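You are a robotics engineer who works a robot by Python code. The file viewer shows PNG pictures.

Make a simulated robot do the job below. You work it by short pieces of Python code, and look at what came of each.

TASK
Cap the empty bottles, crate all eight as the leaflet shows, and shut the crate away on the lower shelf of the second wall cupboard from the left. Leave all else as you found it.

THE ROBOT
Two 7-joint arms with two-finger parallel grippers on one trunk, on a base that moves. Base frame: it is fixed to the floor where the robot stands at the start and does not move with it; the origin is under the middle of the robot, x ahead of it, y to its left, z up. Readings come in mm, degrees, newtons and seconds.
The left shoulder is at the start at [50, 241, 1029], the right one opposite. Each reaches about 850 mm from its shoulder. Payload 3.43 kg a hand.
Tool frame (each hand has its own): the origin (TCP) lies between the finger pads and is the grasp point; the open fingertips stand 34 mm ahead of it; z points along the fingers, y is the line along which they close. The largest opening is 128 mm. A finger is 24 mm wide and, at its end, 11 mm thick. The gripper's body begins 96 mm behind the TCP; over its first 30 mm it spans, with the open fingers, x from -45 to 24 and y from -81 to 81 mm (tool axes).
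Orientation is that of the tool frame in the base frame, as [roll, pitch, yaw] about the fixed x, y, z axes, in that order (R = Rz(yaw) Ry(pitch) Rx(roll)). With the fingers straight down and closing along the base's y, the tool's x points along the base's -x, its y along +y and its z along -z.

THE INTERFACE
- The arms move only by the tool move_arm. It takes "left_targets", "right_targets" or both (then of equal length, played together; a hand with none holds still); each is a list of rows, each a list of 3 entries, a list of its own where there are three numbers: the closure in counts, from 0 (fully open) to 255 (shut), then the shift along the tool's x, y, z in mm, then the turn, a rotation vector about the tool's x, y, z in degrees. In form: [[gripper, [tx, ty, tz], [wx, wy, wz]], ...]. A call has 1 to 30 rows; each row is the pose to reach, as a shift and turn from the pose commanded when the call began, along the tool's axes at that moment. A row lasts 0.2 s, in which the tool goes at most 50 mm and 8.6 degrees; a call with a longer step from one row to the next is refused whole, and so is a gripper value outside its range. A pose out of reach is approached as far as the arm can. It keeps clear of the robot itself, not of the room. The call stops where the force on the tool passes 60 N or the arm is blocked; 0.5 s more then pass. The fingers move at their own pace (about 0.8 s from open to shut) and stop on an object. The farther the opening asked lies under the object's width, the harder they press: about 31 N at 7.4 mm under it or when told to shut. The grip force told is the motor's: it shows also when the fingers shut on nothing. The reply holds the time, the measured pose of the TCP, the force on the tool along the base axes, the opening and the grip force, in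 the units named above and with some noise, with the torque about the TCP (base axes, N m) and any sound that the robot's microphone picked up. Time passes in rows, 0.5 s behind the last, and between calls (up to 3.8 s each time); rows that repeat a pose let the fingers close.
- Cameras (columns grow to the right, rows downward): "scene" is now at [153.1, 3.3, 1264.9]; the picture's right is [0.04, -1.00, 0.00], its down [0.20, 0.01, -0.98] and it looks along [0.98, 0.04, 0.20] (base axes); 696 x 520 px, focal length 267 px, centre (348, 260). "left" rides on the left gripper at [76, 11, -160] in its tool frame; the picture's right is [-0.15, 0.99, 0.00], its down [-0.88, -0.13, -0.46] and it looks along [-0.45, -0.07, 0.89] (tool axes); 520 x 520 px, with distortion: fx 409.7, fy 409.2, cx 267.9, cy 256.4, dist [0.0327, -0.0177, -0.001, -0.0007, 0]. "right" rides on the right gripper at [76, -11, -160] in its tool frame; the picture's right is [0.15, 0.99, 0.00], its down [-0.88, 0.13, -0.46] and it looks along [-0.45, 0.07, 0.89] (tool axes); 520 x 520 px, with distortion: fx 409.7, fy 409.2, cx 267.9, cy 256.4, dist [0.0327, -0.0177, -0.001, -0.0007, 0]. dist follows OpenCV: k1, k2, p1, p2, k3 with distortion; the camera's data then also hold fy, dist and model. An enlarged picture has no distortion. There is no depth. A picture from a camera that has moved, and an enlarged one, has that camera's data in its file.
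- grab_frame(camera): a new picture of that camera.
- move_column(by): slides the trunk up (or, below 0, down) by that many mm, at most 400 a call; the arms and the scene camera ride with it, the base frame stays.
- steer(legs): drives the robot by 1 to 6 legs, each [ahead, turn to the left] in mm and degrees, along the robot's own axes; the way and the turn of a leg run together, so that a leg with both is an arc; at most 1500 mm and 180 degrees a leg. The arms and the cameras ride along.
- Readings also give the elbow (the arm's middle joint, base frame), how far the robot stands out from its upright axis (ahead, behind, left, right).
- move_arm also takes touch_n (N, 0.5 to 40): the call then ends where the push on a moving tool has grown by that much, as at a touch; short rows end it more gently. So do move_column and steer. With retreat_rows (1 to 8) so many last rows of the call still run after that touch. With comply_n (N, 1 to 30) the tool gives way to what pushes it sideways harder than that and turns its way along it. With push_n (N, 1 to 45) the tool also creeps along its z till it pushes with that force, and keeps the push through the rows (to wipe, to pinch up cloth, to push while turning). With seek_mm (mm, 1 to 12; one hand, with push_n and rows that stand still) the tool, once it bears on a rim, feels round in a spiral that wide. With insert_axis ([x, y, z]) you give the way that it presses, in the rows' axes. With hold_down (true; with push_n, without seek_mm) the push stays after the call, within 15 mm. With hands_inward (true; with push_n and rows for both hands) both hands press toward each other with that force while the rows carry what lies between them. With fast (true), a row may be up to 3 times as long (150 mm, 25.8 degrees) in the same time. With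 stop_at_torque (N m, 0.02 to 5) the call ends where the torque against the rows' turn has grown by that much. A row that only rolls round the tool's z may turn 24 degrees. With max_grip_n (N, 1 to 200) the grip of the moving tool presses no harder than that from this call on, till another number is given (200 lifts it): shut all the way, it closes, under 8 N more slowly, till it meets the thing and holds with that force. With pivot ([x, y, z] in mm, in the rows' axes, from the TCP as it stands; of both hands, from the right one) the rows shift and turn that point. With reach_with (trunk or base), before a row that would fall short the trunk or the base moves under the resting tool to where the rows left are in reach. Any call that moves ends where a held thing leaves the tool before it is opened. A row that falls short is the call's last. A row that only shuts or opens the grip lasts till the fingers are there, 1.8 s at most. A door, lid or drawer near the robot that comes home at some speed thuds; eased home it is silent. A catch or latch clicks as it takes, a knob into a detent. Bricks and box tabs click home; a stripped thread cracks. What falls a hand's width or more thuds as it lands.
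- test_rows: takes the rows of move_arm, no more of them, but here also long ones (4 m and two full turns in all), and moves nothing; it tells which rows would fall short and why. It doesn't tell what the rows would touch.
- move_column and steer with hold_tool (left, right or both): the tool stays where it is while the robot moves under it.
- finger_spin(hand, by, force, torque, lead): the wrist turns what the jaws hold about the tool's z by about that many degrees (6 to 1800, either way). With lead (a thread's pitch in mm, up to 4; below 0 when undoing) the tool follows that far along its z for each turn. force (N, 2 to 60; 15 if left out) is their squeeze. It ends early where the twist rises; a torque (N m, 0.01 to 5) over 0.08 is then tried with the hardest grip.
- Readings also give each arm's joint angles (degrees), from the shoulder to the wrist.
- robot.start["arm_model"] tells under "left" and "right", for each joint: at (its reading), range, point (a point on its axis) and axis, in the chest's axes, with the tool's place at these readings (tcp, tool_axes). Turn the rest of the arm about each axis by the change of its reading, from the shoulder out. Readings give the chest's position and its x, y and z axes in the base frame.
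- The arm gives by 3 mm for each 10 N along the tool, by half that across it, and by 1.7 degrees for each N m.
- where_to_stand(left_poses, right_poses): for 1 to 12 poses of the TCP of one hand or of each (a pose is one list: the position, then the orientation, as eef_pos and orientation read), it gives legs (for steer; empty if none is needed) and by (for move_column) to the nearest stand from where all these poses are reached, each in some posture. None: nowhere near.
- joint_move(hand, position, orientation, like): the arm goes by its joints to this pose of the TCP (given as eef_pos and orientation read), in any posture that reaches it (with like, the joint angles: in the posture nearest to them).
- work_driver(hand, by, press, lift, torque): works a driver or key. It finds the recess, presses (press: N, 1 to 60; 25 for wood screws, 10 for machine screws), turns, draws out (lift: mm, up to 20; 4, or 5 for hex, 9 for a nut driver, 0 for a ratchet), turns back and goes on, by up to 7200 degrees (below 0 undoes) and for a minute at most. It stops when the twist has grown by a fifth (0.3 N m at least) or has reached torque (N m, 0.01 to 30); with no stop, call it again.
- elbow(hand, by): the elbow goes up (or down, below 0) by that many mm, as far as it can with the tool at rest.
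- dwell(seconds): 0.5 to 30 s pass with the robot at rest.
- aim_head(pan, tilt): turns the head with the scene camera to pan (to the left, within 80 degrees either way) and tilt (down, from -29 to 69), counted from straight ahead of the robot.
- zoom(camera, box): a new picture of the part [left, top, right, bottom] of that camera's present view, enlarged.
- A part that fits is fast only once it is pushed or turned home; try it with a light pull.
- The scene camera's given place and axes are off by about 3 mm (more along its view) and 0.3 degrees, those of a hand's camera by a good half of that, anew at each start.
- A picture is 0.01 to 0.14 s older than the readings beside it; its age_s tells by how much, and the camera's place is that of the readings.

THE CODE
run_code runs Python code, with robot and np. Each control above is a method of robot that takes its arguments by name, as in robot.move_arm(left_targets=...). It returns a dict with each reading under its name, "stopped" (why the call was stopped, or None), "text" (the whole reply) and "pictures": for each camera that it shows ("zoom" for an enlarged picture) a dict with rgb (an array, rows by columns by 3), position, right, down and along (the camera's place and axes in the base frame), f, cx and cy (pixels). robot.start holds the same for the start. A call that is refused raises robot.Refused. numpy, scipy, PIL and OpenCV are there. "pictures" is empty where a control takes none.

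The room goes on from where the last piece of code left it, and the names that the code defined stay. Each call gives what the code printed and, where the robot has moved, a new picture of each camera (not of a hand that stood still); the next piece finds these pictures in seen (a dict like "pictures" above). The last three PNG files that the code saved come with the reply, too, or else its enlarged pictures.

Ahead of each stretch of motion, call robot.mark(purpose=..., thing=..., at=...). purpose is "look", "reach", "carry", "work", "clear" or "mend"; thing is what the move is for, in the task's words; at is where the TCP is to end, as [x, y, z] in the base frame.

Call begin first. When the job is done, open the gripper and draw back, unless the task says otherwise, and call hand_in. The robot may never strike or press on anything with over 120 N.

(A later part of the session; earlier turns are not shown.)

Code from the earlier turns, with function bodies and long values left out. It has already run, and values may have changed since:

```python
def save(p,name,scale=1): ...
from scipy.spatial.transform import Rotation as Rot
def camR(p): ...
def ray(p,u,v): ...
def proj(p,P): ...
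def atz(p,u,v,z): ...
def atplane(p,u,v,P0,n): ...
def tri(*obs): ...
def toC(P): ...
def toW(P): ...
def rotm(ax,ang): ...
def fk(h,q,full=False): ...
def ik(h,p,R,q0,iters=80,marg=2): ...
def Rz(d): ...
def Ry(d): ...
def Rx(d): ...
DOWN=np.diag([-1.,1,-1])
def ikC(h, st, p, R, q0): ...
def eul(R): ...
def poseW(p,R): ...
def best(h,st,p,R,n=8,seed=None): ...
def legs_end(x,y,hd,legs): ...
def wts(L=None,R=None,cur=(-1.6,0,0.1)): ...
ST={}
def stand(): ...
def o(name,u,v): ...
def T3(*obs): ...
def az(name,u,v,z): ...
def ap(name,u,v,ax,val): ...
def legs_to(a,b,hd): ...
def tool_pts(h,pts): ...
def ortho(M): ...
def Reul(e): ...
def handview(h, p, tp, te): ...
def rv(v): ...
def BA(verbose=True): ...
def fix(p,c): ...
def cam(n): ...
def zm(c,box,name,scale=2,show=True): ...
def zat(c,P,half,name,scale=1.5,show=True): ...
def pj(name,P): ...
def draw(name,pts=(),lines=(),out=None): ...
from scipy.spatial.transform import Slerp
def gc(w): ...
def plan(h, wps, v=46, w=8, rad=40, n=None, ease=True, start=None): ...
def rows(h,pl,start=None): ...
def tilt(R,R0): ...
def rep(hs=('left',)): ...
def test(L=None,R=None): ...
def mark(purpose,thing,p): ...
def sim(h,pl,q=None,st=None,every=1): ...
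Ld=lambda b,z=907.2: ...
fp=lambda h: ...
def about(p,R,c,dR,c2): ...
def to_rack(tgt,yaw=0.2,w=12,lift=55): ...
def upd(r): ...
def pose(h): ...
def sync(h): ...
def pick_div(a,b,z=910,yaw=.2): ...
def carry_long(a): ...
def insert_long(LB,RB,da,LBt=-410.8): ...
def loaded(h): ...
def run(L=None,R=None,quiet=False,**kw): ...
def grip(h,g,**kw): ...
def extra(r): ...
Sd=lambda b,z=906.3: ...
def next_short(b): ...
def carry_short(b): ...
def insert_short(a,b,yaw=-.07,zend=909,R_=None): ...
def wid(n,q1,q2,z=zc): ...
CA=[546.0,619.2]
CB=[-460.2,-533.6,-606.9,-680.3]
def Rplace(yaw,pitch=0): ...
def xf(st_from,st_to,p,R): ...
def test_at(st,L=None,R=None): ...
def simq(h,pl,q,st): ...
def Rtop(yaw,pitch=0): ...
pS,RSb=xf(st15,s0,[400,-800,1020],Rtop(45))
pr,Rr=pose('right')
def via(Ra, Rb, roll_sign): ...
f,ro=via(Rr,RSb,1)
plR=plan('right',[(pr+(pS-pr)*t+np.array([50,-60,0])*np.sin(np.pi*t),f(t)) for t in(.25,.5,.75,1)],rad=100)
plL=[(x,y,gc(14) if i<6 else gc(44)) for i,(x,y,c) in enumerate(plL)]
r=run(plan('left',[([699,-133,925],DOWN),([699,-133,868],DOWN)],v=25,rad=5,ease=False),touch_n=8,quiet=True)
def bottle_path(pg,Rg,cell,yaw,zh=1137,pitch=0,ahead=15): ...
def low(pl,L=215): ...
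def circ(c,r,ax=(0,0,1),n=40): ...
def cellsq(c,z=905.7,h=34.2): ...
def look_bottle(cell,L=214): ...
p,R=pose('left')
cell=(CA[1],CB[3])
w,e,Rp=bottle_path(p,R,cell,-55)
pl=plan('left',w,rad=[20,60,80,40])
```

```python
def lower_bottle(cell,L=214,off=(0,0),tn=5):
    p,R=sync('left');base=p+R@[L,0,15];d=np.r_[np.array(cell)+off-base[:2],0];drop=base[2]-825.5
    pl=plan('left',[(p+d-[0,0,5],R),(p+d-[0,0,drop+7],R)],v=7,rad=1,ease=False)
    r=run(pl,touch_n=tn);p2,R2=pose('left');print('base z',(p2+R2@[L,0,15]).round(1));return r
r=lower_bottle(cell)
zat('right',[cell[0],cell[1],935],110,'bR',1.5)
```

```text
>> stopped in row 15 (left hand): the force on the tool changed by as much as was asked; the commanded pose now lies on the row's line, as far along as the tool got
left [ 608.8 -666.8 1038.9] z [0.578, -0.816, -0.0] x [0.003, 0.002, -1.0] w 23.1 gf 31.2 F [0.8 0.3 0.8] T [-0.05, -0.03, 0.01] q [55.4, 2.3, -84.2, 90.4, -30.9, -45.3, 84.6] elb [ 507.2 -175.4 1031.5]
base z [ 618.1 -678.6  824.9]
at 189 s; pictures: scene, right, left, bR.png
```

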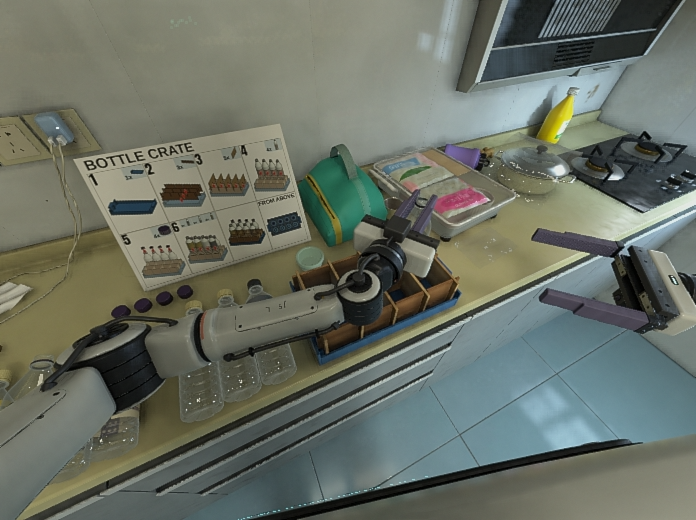

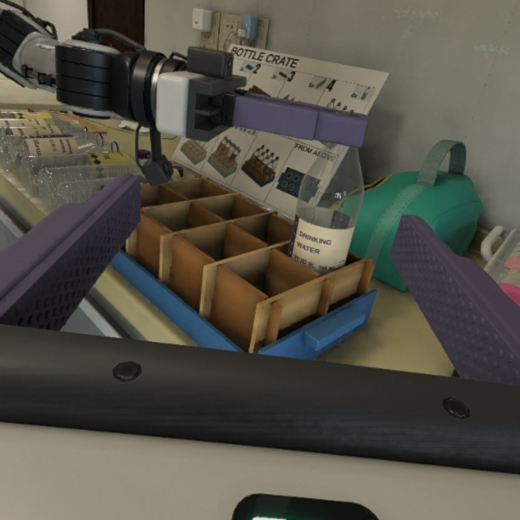

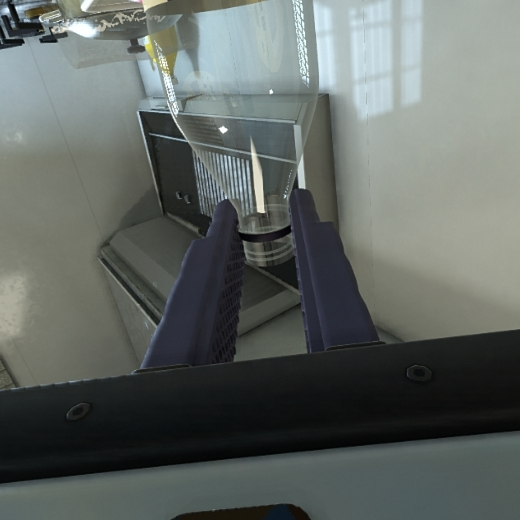

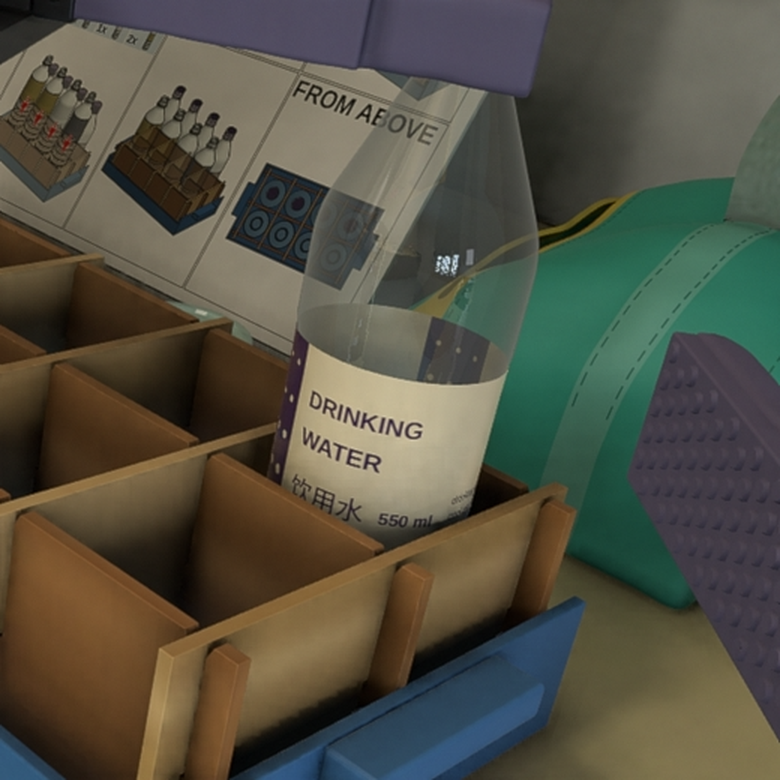

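```python
def to_neck(tgt,Rg=DOWN,w=44,what='next empty bottle',back=40):
    p,R=pose('left');sl=Slerp([0,1],Rot.from_matrix([R,Rg]));S=lambda t:sl(t).as_matrix();tgt=np.array(tgt,float)
    q=p+[0,0,35]-back*R[:,2];d=tgt[1]-q[1]
    pl=[(p,R,gc(w))]*3+plan('left',[(q,R,gc(w)),([.5*(q[0]+tgt[0])+20,q[1]+.55*d,1040],S(.5)),(tgt,Rg)],rad=[20,120])
    pl=[(x,y,gc(w)) for x,y,c in pl]
    t=robot.test_rows(left_targets=rows('left',pl[:30]))['text'];print(len(pl),t)
    if 'every row' not in t: return
    mark('reach',what,tgt-[0,0,75]);run(pl)
    print(sync('left')[0]);zm('left',[130,20,400,380],'h1',1.5);draw('h1',[[tgt[0]-6,tgt[1],854.5]])
to_neck([699.5,-68.2,940])
```

```text
19 every row is in reach
left [704.5 -68.9 940.5] z [-0.007, -0.005, -1.0] x [-1.0, 0.003, 0.007] w 43.8 gf 0.0 F [-0.5  0.7 -0.2] T [0.0, -0.02, -0.02] q [69.3, 63.8, -68.0, 93.8, 81.7, -94.0, 42.5] elb [ 473.3  119.1 1159.1]
[704.6 -69.4 940.3]
at 194 s; pictures: scene, left, h1.png
```

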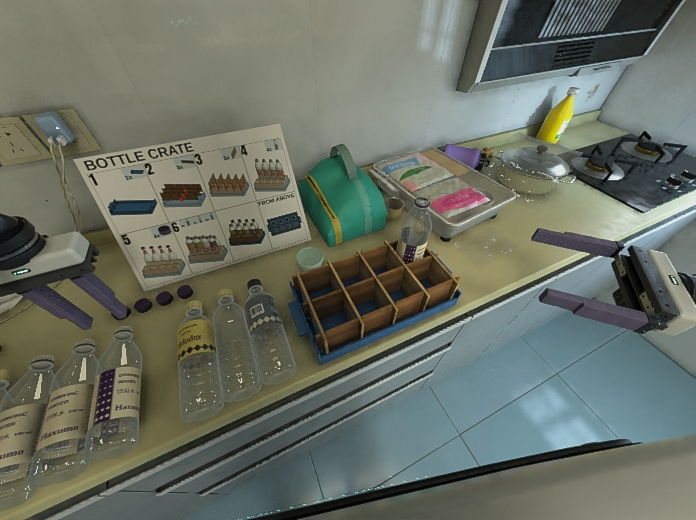

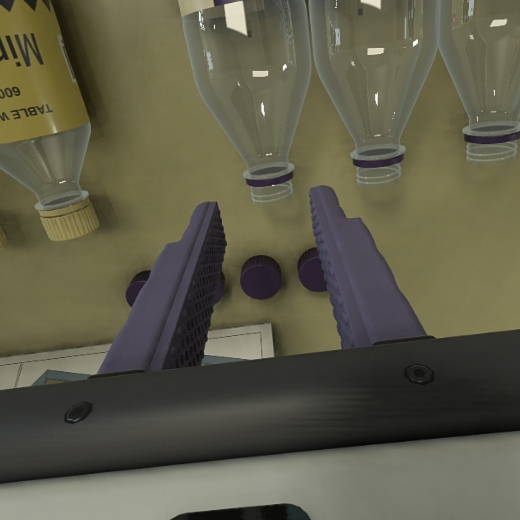

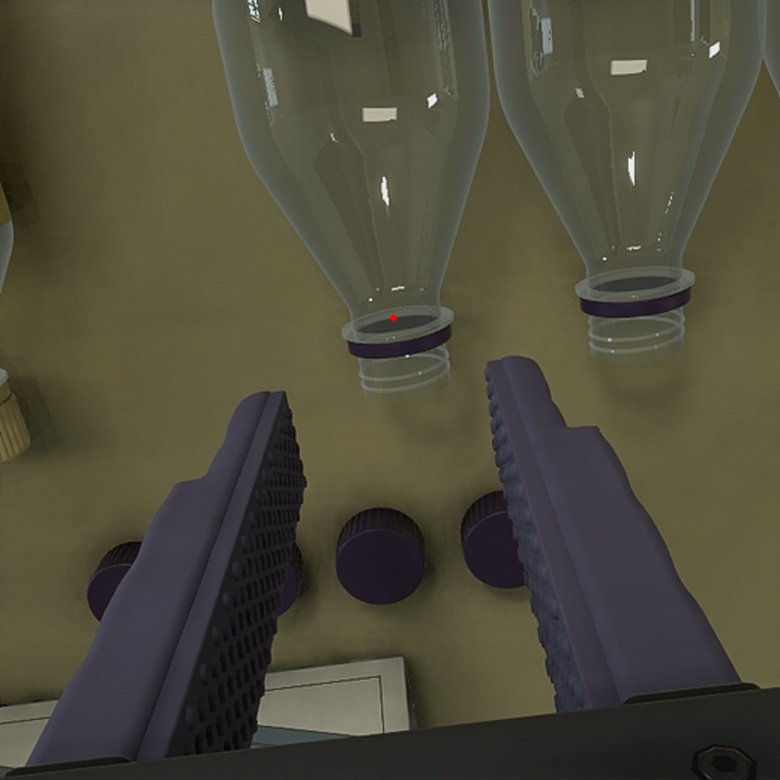

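```python
def pick_bottle(a,b,yaw=0,z=868.5):
    Rg=Rz(yaw)@DOWN;p,R=pose('left')
    r=run(plan('left',[([a,b,p[2]-18],Rg),([a,b,z],Rg)],v=25,rad=5,ease=False),touch_n=8,quiet=True)
    if r['stopped']: rep();return False
    grip('left',255);return 20<ST['left_width']<33
def carry_bottle(cell,yaw,what,L=214):
    p,R=pose('left')
    w,e,Rp=bottle_path(p,R,(cell[0],cell[1]+2),yaw,zh=923+L)
    pl=plan('left',w,rad=[20,60,80,40]);t=robot.test_rows(left_targets=rows('left',pl[:30]))['text'];print(len(pl),t,low(pl,L))
    if 'every row' not in t: return
    mark('carry',what,e-[0,0,97]);run(pl);look_bottle(cell,L)
f_,w_=wid('h1',(342,335),(454,314));print(f_,wid('h1',(576,291),(695,275)),wid('h1',(215,20),(487,20)))
if pick_bottle(f_[0]+5.6,f_[1]):
    cell=(CA[1],CB[2]);carry_bottle(cell,-55,'second empty bottle')
```

```text
[695.5 -67.3 854.5] (array([693.9,  -2.4, 854.5]), 31.8) (array([621.1, -67.3, 854.5]), 64.8)
left [699.  -67.8 868.6] z [0.007, 0.002, -1.0] x [-1.0, 0.005, -0.007] w 22.9 gf 30.5 F [-0.3  0.3  0. ] T [0.0, -0.02, 0.02] q [63.4, 63.6, -72.8, 93.0, 77.7, -83.6, 42.8] elb [ 469.2  122.4 1140.1]
18 every row is in reach [(-67, 843), (-68, 889), (-70, 901), (-77, 907), (-91, 911), (-110, 910), (-137, 908), (-166, 908), (-198, 910), (-233, 911), (-276, 915), (-325, 918), (-375, 919), (-427, 922), (-479, 927), (-532, 932), (-581, 928), (-605, 923)]
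left [ 616.4 -591.3 1135.8] z [0.575, -0.818, -0.007] x [-0.003, 0.006, -1.0] w 22.8 gf 30.9 F [ 0.2 -0.7  0. ] T [0.01, 0.01, 0.0] q [59.2, 14.3, -73.6, 112.2, -10.9, -51.7, 67.2] elb [ 532.5 -114.5 1053.1]
[ 616.3 -591.7 1135.5] [-0.003, 0.005, -1.0]
base [ 624.2 -602.8  921.4]
at 203 s; pictures: scene, right, left, bS.png, bR.png
```

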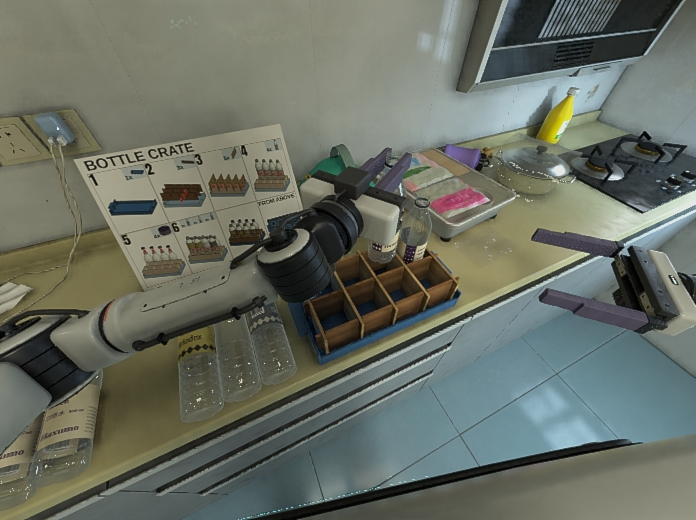

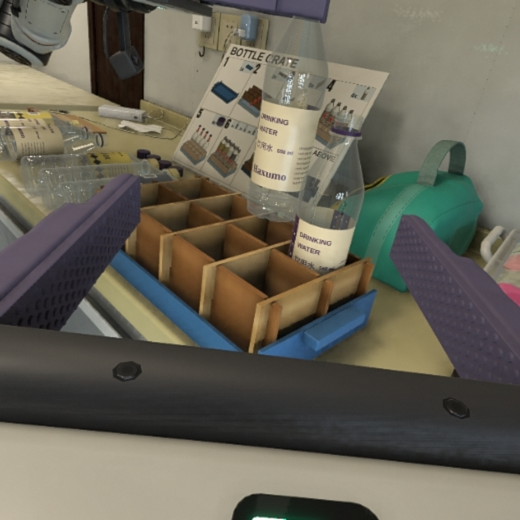

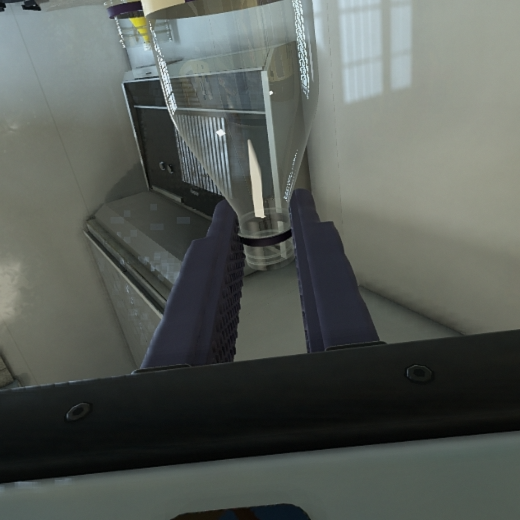

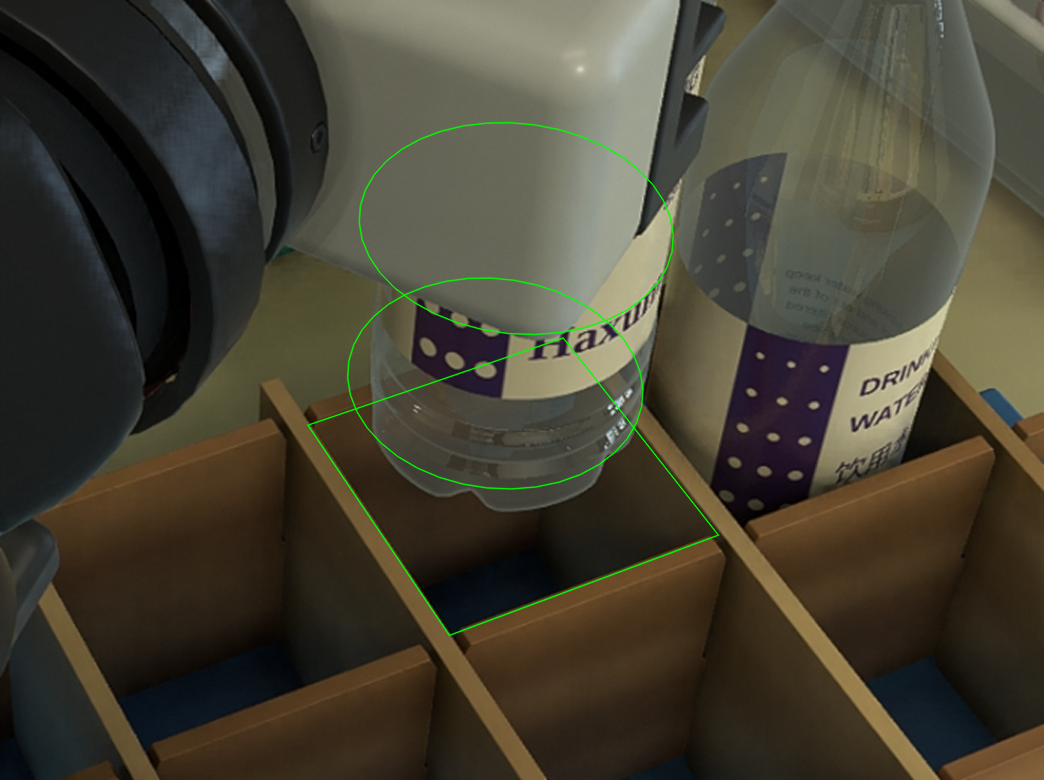

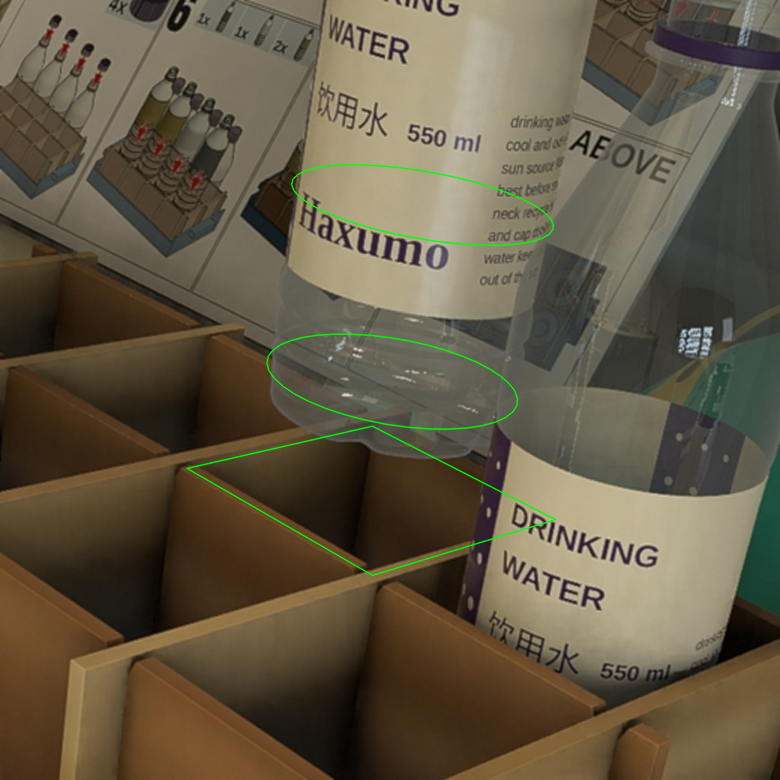

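```python
r=lower_bottle(cell,off=(1.5,1.0))
p2,R2=pose('left')
if (p2+R2@[214,0,15])[2]<830: to_neck([697,-2.6,940])
```

```text
>> stopped in row 15 (left hand): the force on the tool changed by as much as was asked; the commanded pose now lies on the row's line, as far along as the tool got
left [ 612.3 -594.8 1038.3] z [0.575, -0.818, -0.005] x [-0.002, 0.005, -1.0] w 22.6 gf 30.7 F [-0.8  0.2  1.4] T [-0.05, -0.03, 0.04] q [46.1, 14.1, -75.8, 104.7, -29.0, -42.2, 73.9] elb [ 491.6 -107.7  997.4]
base z [ 620.5 -606.1  824.2]
19 every row is in reach
left [693.8  -4.6 937.4] z [0.0, -0.002, -1.0] x [-1.0, -0.0, 0.0] w 43.7 gf 0.1 F [ 0.1 -0.3  0.1] T [0.04, -0.0, 0.0] q [62.8, 72.1, -62.0, 94.1, 82.3, -92.3, 34.6] elb [ 435.8  149.2 1164.3]
[693.6  -4.4 937.7]
at 212 s; pictures: scene, right, left, h1.png
```

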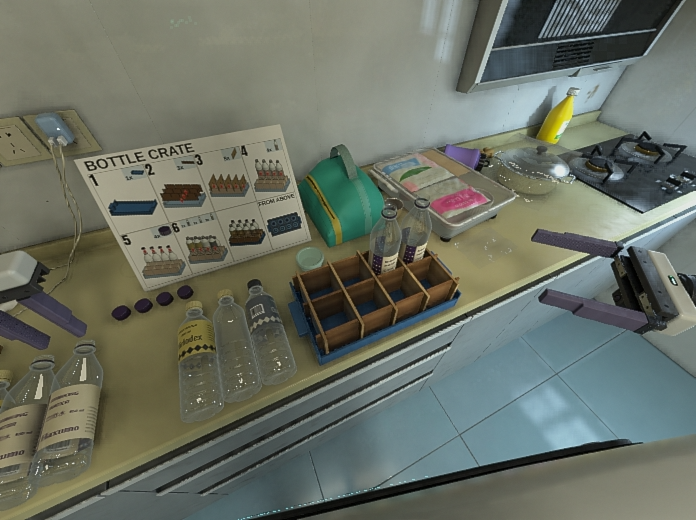

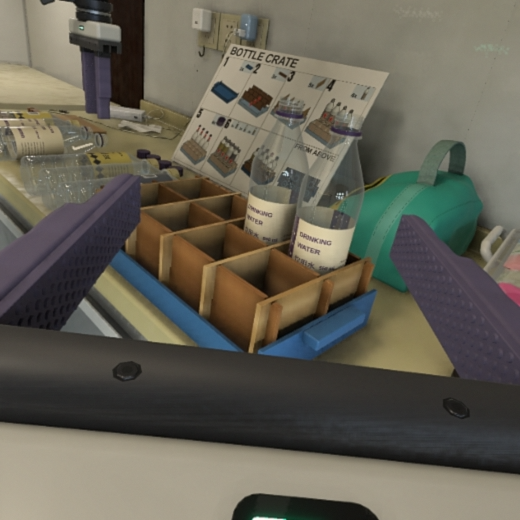

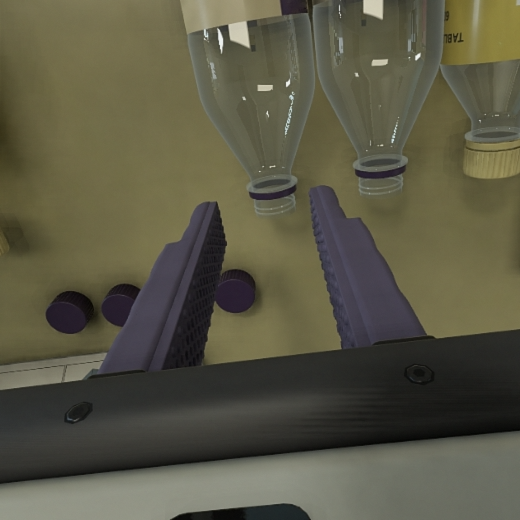

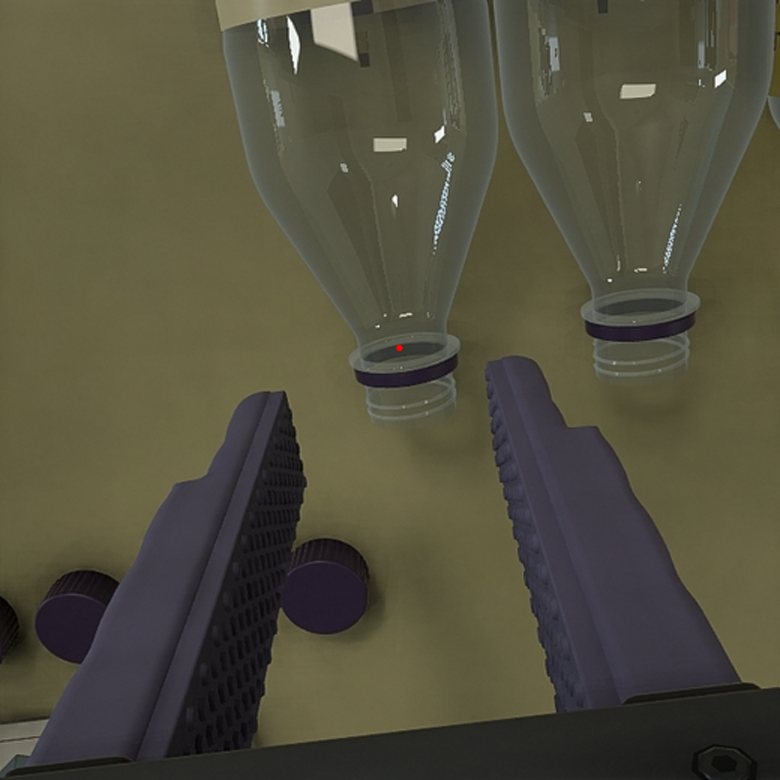

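```python
f_,w_=wid('h1',(348,364),(461,342));fA=wid('h1',(580,313),(701,299))[0];print(f_,fA,wid('h1',(224,45),(494,30)))
s0=stand()
def elb(h,q,st): return Rz(st[2])@fk(h,q,True)[2][3]+[st[0],st[1],st[3]]
for yaw in(-40,-55,-70,-85):
  q=np.array(ST['left_joint angles']);out=[]
  for pg,cb in(([699,-2,868],CB[1]),([697,63,868],CB[0])):
    pg=np.array(pg,float);w,e,Rp=bottle_path(pg,DOWN,(CA[1],cb),yaw)
    pl=plan('left',[(pg,DOWN)]+w+[(e-[0,0,97],Rp)],rad=[0,20,60,80,40,0]);Q,E=simq('left',pl,q,s0);out.append((round(E),Q[-1],elb('left',Q[-1],s0),Q[:,3].max().round()))
  print(yaw,out)
mark('reach','third empty bottle',[f_[0]+5.6,f_[1],868]);print(pick_bottle(f_[0]+5.6,f_[1]))
```

```text
[692.6  -1.5 854.5] [688.9  63.3 854.5] (array([614.7,  -1.3, 854.5]), 64.2)
-40 [(11, array([ 50.3,  18.8, -86.9, 115.8, -35.6, -68.3,  82.8]), array([ 505.2,  -82.8, 1017.4]), np.float64(142.0)), (30, array([ 50.6,  33.1, -89.3, 127.3, -37.6, -67.4,  86.7]), array([ 501.5,   -7.6, 1036.5]), np.float64(142.0))]
-55 [(0, array([ 37.3,  26. , -68.6, 116.9, -26.8, -37.8,  67.8]), array([464.4, -32.7, 984.2]), np.float64(140.0)), (3, array([ 36.9,  41.6, -69.6, 126.2, -31.1, -34.8,  77.8]), array([ 456.1,   44.6, 1016.9]), np.float64(142.0))]
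-70 [(0, array([ 36.2,  30.1, -60. , 111.9,  10. , -15. ,  36. ]), array([462.2,  -9.8, 990.6]), np.float64(133.0)), (0, array([ 31.8,  44. , -56.4, 119.4,  16.4,  -8.8,  33.9]), array([ 440.6,   60.5, 1014.6]), np.float64(133.0))]
-85 [(0, array([ 39.1,  30. , -55.1, 101.4, 108.3, -19.4, -58.2]), array([ 473.5,  -12.4, 1000.6]), np.float64(122.0)), (0, array([ 38.3,  44.5, -56.4, 108. , 134.8, -19.3, -78.8]), array([ 460.4,   57.3, 1032.2]), np.float64(121.0))]
left [698.1  -0.7 868.6] z [0.002, 0.0, -1.0] x [-1.0, -0.0, -0.002] w 23.1 gf 30.7 F [-0.7 -0.1  0. ] T [-0.01, 0.0, 0.03] q [55.8, 69.8, -64.4, 89.7, 78.8, -82.9, 32.7] elb [ 439.2  143.7 1144.8]
True
at 216 s; pictures: scene, left
```

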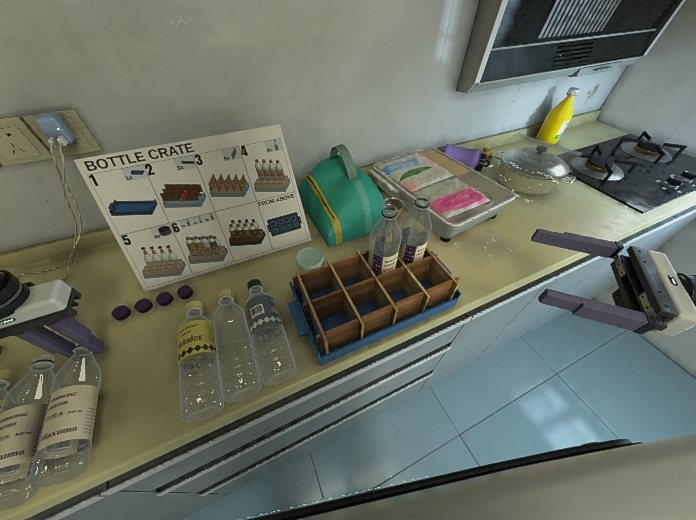

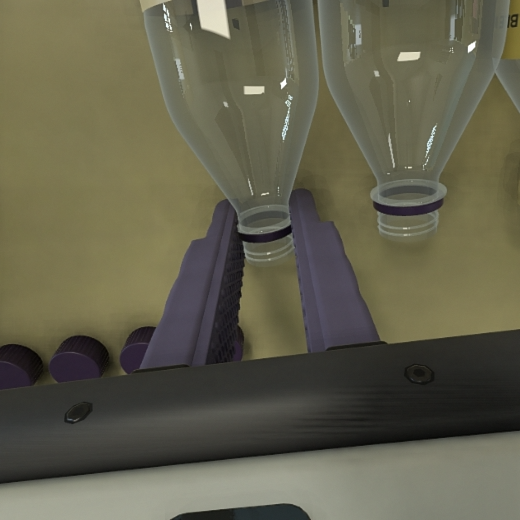

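```python
cell=(CA[1],CB[1]);carry_bottle(cell,-57,'third empty bottle')
```

```text
18 every row is in reach [(-1, 844), (-2, 890), (-4, 902), (-9, 908), (-23, 912), (-41, 911), (-66, 909), (-95, 909), (-125, 910), (-159, 911), (-201, 915), (-250, 918), (-301, 919), (-352, 922), (-405, 927), (-459, 932), (-508, 928), (-532, 923)]
left [ 613.8 -519.1 1137.5] z [0.545, -0.839, -0.002] x [-0.001, 0.002, -1.0] w 22.7 gf 30.2 F [ 0.3 -0.9  0.1] T [-0.01, 0.01, -0.02] q [51.4, 27.0, -65.4, 124.7, -4.5, -47.0, 59.1] elb [ 512.5  -40.4 1035.6]
[ 613.2 -518.9 1137.1] [-0.002, 0.003, -1.0]
base [ 620.9 -530.9  923.1]
at 221 s; pictures: scene, left, bS.png, bR.png
```

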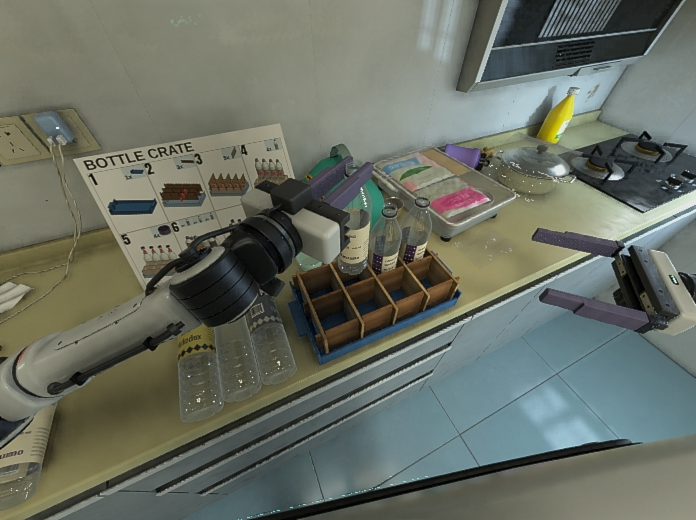

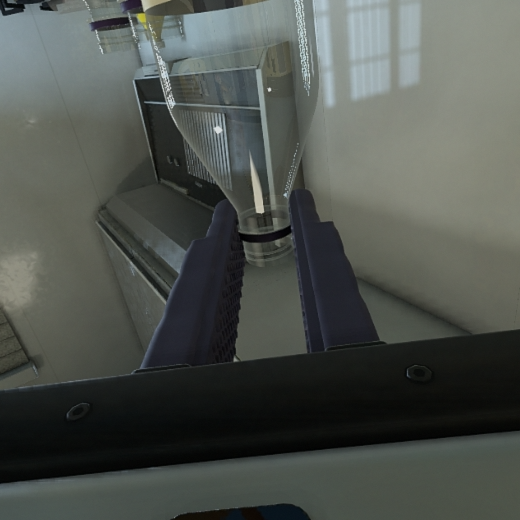

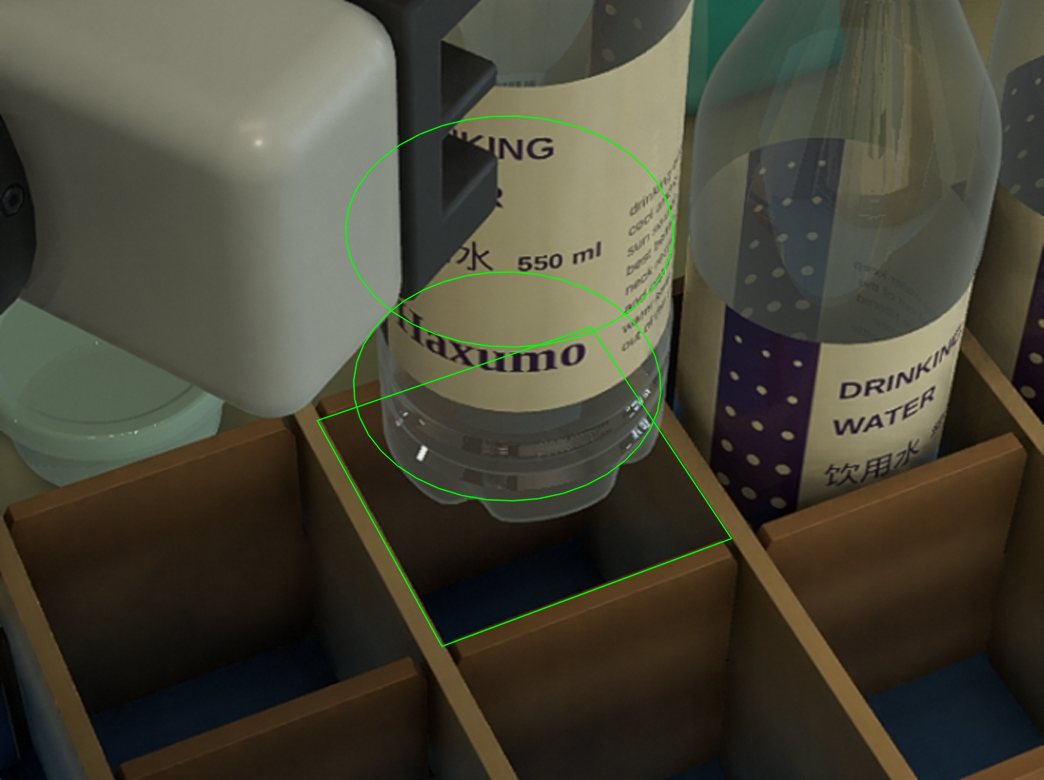

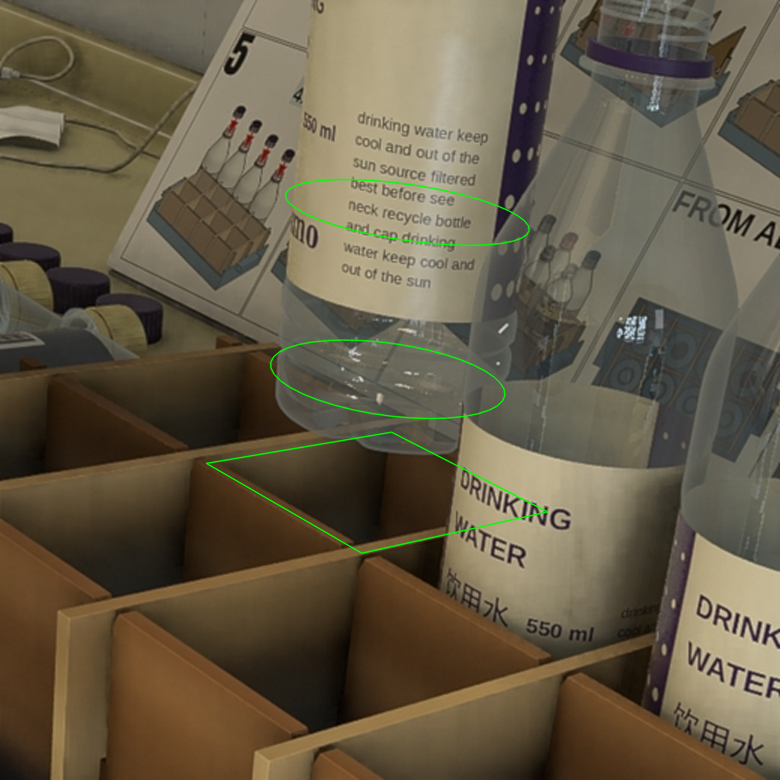

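```python
r=lower_bottle(cell,off=(1.5,2.0))
p2,R2=pose('left')
if (p2+R2@[214,0,15])[2]<830: to_neck([694.5,63.3,940])
```

```text
>> stopped in row 15 (left hand): the force on the tool changed by as much as was asked; the commanded pose now lies on the row's line, as far along as the tool got
left [ 613.5 -519.3 1039.9] z [0.546, -0.838, -0.003] x [-0.003, 0.002, -1.0] w 22.7 gf 30.9 F [0.9 0.  1.3] T [-0.09, -0.06, 0.0] q [35.9, 26.8, -65.6, 117.0, -22.6, -34.0, 63.6] elb [459.7 -28.5 979.7]
base z [ 621.1 -531.3  825.9]
19 every row is in reach
left [692.   62.  941.5] z [-0.003, -0.005, -1.0] x [-1.0, -0.003, 0.003] w 43.9 gf 0.1 F [-0.   0.5  0.1] T [0.02, 0.02, 0.01] q [57.5, 77.8, -56.8, 89.1, 83.9, -91.2, 24.1] elb [ 409.2  166.3 1172.7]
[691.9  61.6 941.1]
at 230 s; pictures: scene, left, h1.png
```

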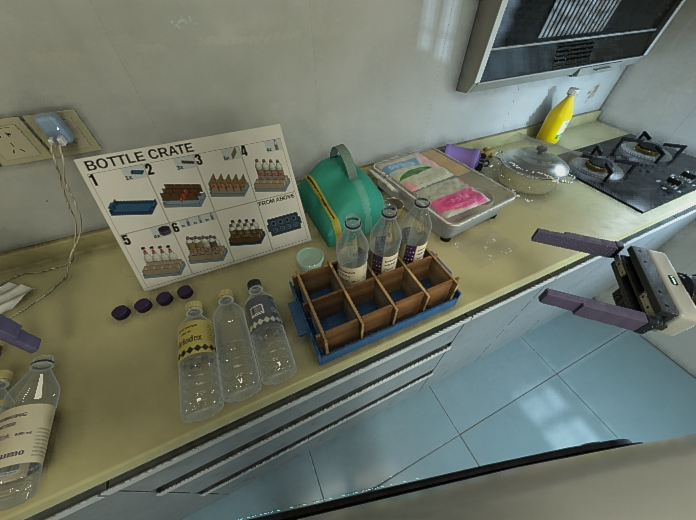

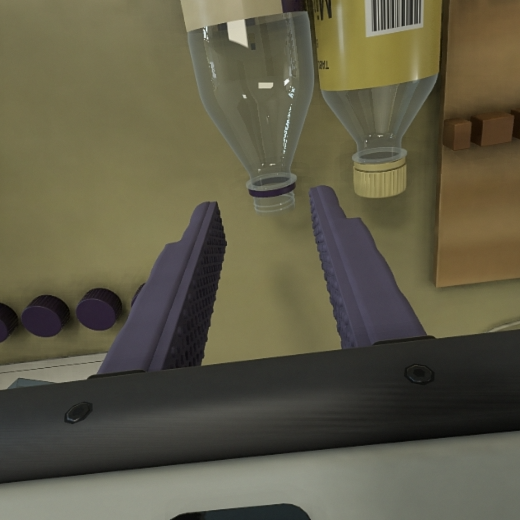

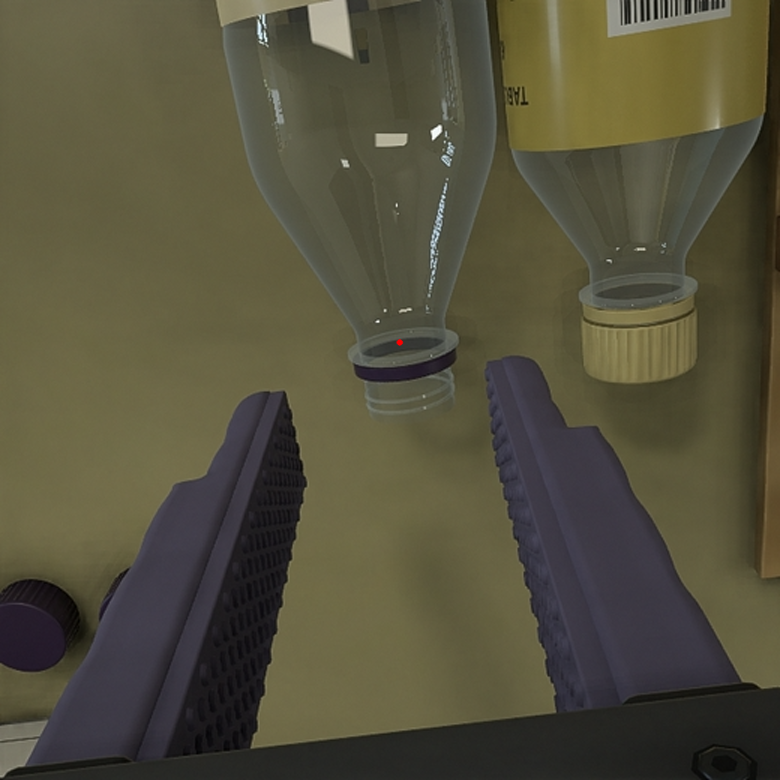

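```python
f_,w_=wid('h1',(347,358),(459,338));fY1=wid('h1',(580,297),(698,285))[0];print(f_,fY1,wid('h1',(515,150),(763,118)),wid('h1',(224,45),(494,30)))
if pick_bottle(f_[0]+5.6,f_[1]):
    cell=(CA[1],CB[0]);carry_bottle(cell,-60,'fourth empty bottle')
```

```text
[690.2  63.9 854.5] [683.7 129.5 854.5] (array([644.1, 130.2, 854.5]), 61.7) (array([612.7,  64.2, 854.5]), 65.1)
left [697.9  62.8 867.5] z [0.002, 0.005, -1.0] x [-1.0, -0.002, -0.002] w 22.7 gf 30.6 F [0.3 0.  1.1] T [-0.01, 0.0, -0.02] q [50.7, 74.4, -59.5, 84.6, 80.6, -81.5, 23.0] elb [ 420.5  155.8 1149.2]
18 every row is in reach [(63, 843), (62, 889), (61, 901), (56, 907), (43, 912), (27, 911), (4, 909), (-24, 909), (-53, 910), (-86, 911), (-125, 914), (-175, 918), (-225, 919), (-277, 922), (-330, 927), (-385, 932), (-434, 928), (-458, 923)]
left [ 610.  -441.2 1136.9] z [0.5, -0.866, -0.001] x [-0.005, -0.002, -1.0] w 22.6 gf 31.6 F [-0.5 -1.3  0.3] T [-0.02, 0.01, -0.01] q [47.9, 45.6, -61.2, 134.1, 0.6, -35.9, 61.6] elb [ 488.4   55.2 1056.7]
[ 610.2 -441.3 1136.8] [-0.005, -0.002, -1.0]
base [ 616.5 -454.7  922.8]
at 239 s; pictures: scene, right, left, bS.png, bR.png
```

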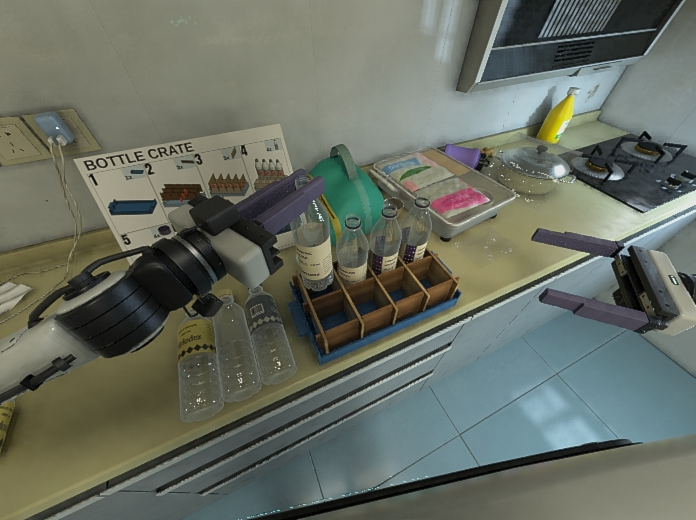

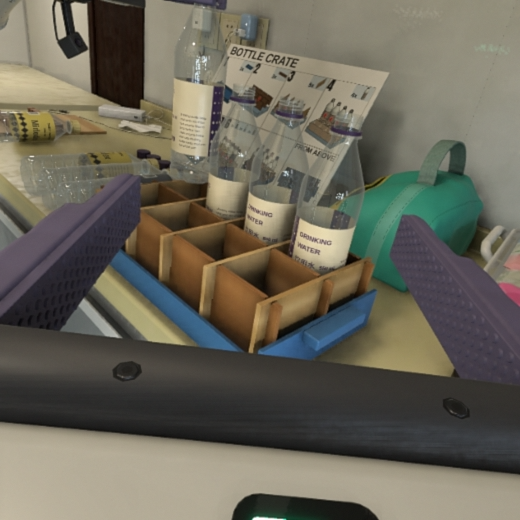

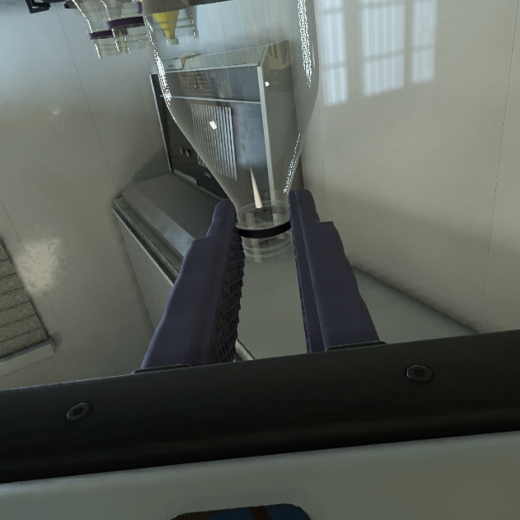

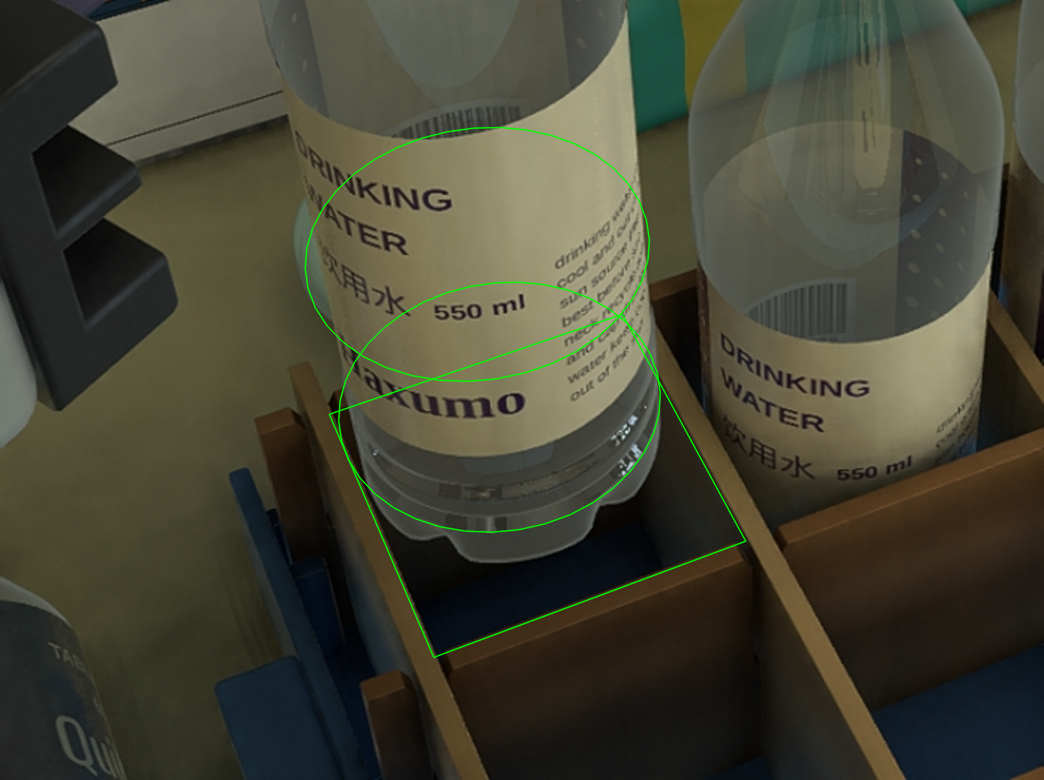

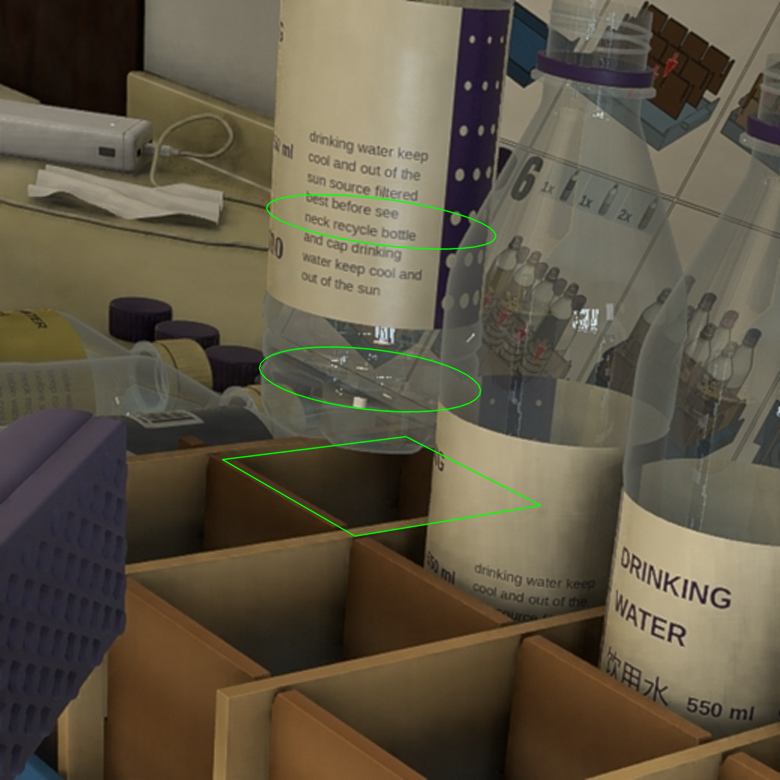

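```python
r=lower_bottle(cell,L=216,off=(1,1))
prof=[(5,12.7),(15,16),(25,20.3),(35,24.6),(45,28.5),(55,31.3),(65,32.3)]
draw('h1',[],[circ([690.2-d,64,854.5],r_,(1,0,0)) for d,r_ in prof],'prof')
s0=stand();print(s0,ST['trunk travel left (down, up)'])
CAPS=[[780.2,-43.6],[780.3,-87.1],[780.3,-130.6],[780.1,-174.3]]
for hd in(-45,-50):
  st=np.array([s0[0],s0[1],hd,1225])
  for c in (CAPS[0],CAPS[3]): print(hd,'cap',best('left',st,c+[858],Rz(90)@DOWN,4,seed=np.array([70,100,-80,100,90,-80,120.])))
  for cb in (CB[0],CB[3]): print(hd,'neck',best('left',st,[619,cb,1100],Rz(60)@DOWN,4,seed=np.array([100,30,-95,90,100,-100,150.])),best('right',st,[604,cb,1012],Rtop(15),3,seed=np.array([50,30,-70,90,-20,10,-100.])))
```

```text
>> stopped in row 15 (left hand): the force on the tool changed by as much as was asked; the commanded pose now lies on the row's line, as far along as the tool got
left [ 614.3 -447.5 1041.4] z [0.498, -0.867, 0.003] x [0.001, -0.003, -1.0] w 22.6 gf 31.0 F [0.2 0.3 1. ] T [0.04, 0.02, 0.03] q [30.0, 41.4, -58.7, 124.6, -18.0, -23.5, 63.6] elb [ 438.1   49.2 1000.6]
base z [ 622.  -461.3  825.5]
[ 151.3 -324.3  -14.5 1206.6] [-378.0, 23.0]
-45 cap (np.float64(44.16069868054464), array([ 59.3, 102.8, -92.2,  88.2,  98.8, -58.2, 117.7]))
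-45 cap (np.float64(32.658485797505875), array([ 64.4,  90.7, -88.8,  94.7,  88.2, -65.6, 139.3]))
-45 neck (np.float64(15.983314989135323), array([ 131.7,   46.8, -122.5,  107.6,  116.1,  -82.5,  156. ])) (np.float64(32.937275307038455), array([  38.7,    9.9,  -79. ,  101.2,  -31.6,  -23.7, -109.8]))
-45 neck (np.float64(18.97861367112104), array([104.4,   8.5, -95.8,  51.3, 103.4, -96. , 147.8])) (np.float64(50.02950223614563), array([  46.3,   27. ,  -66.9,   87.4,  -23. ,    7.2, -105. ]))
-50 cap (np.float64(37.63302149729209), array([ 41.8, 109.4, -87. ,  89.2, 110.1, -48.3, 112.6]))
-50 cap (np.float64(34.20328108329224), array([-18.7, 112.8, -33. ,  97.2, 115.9, -38.3, 131.3]))
-50 neck (np.float64(9.625508670579677), array([ 119.6,   58.7, -105. ,  112.4,  108. ,  -94.1,  162.4])) (np.float64(29.002975516749856), array([ 53.6,   6. , -94.6,  97.2, -42.4, -28.9, -83.8]))
-50 neck (np.float64(17.173997390550653), array([102.9,  18.1, -91.9,  60.9,  99.8, -97.8, 153.2])) (np.float64(43.645122193138334), array([  49.7,   20.6,  -70.4,   81.7,  -21.8,   10. , -105.7]))
at 243 s; pictures: scene, right, left, prof.png
```

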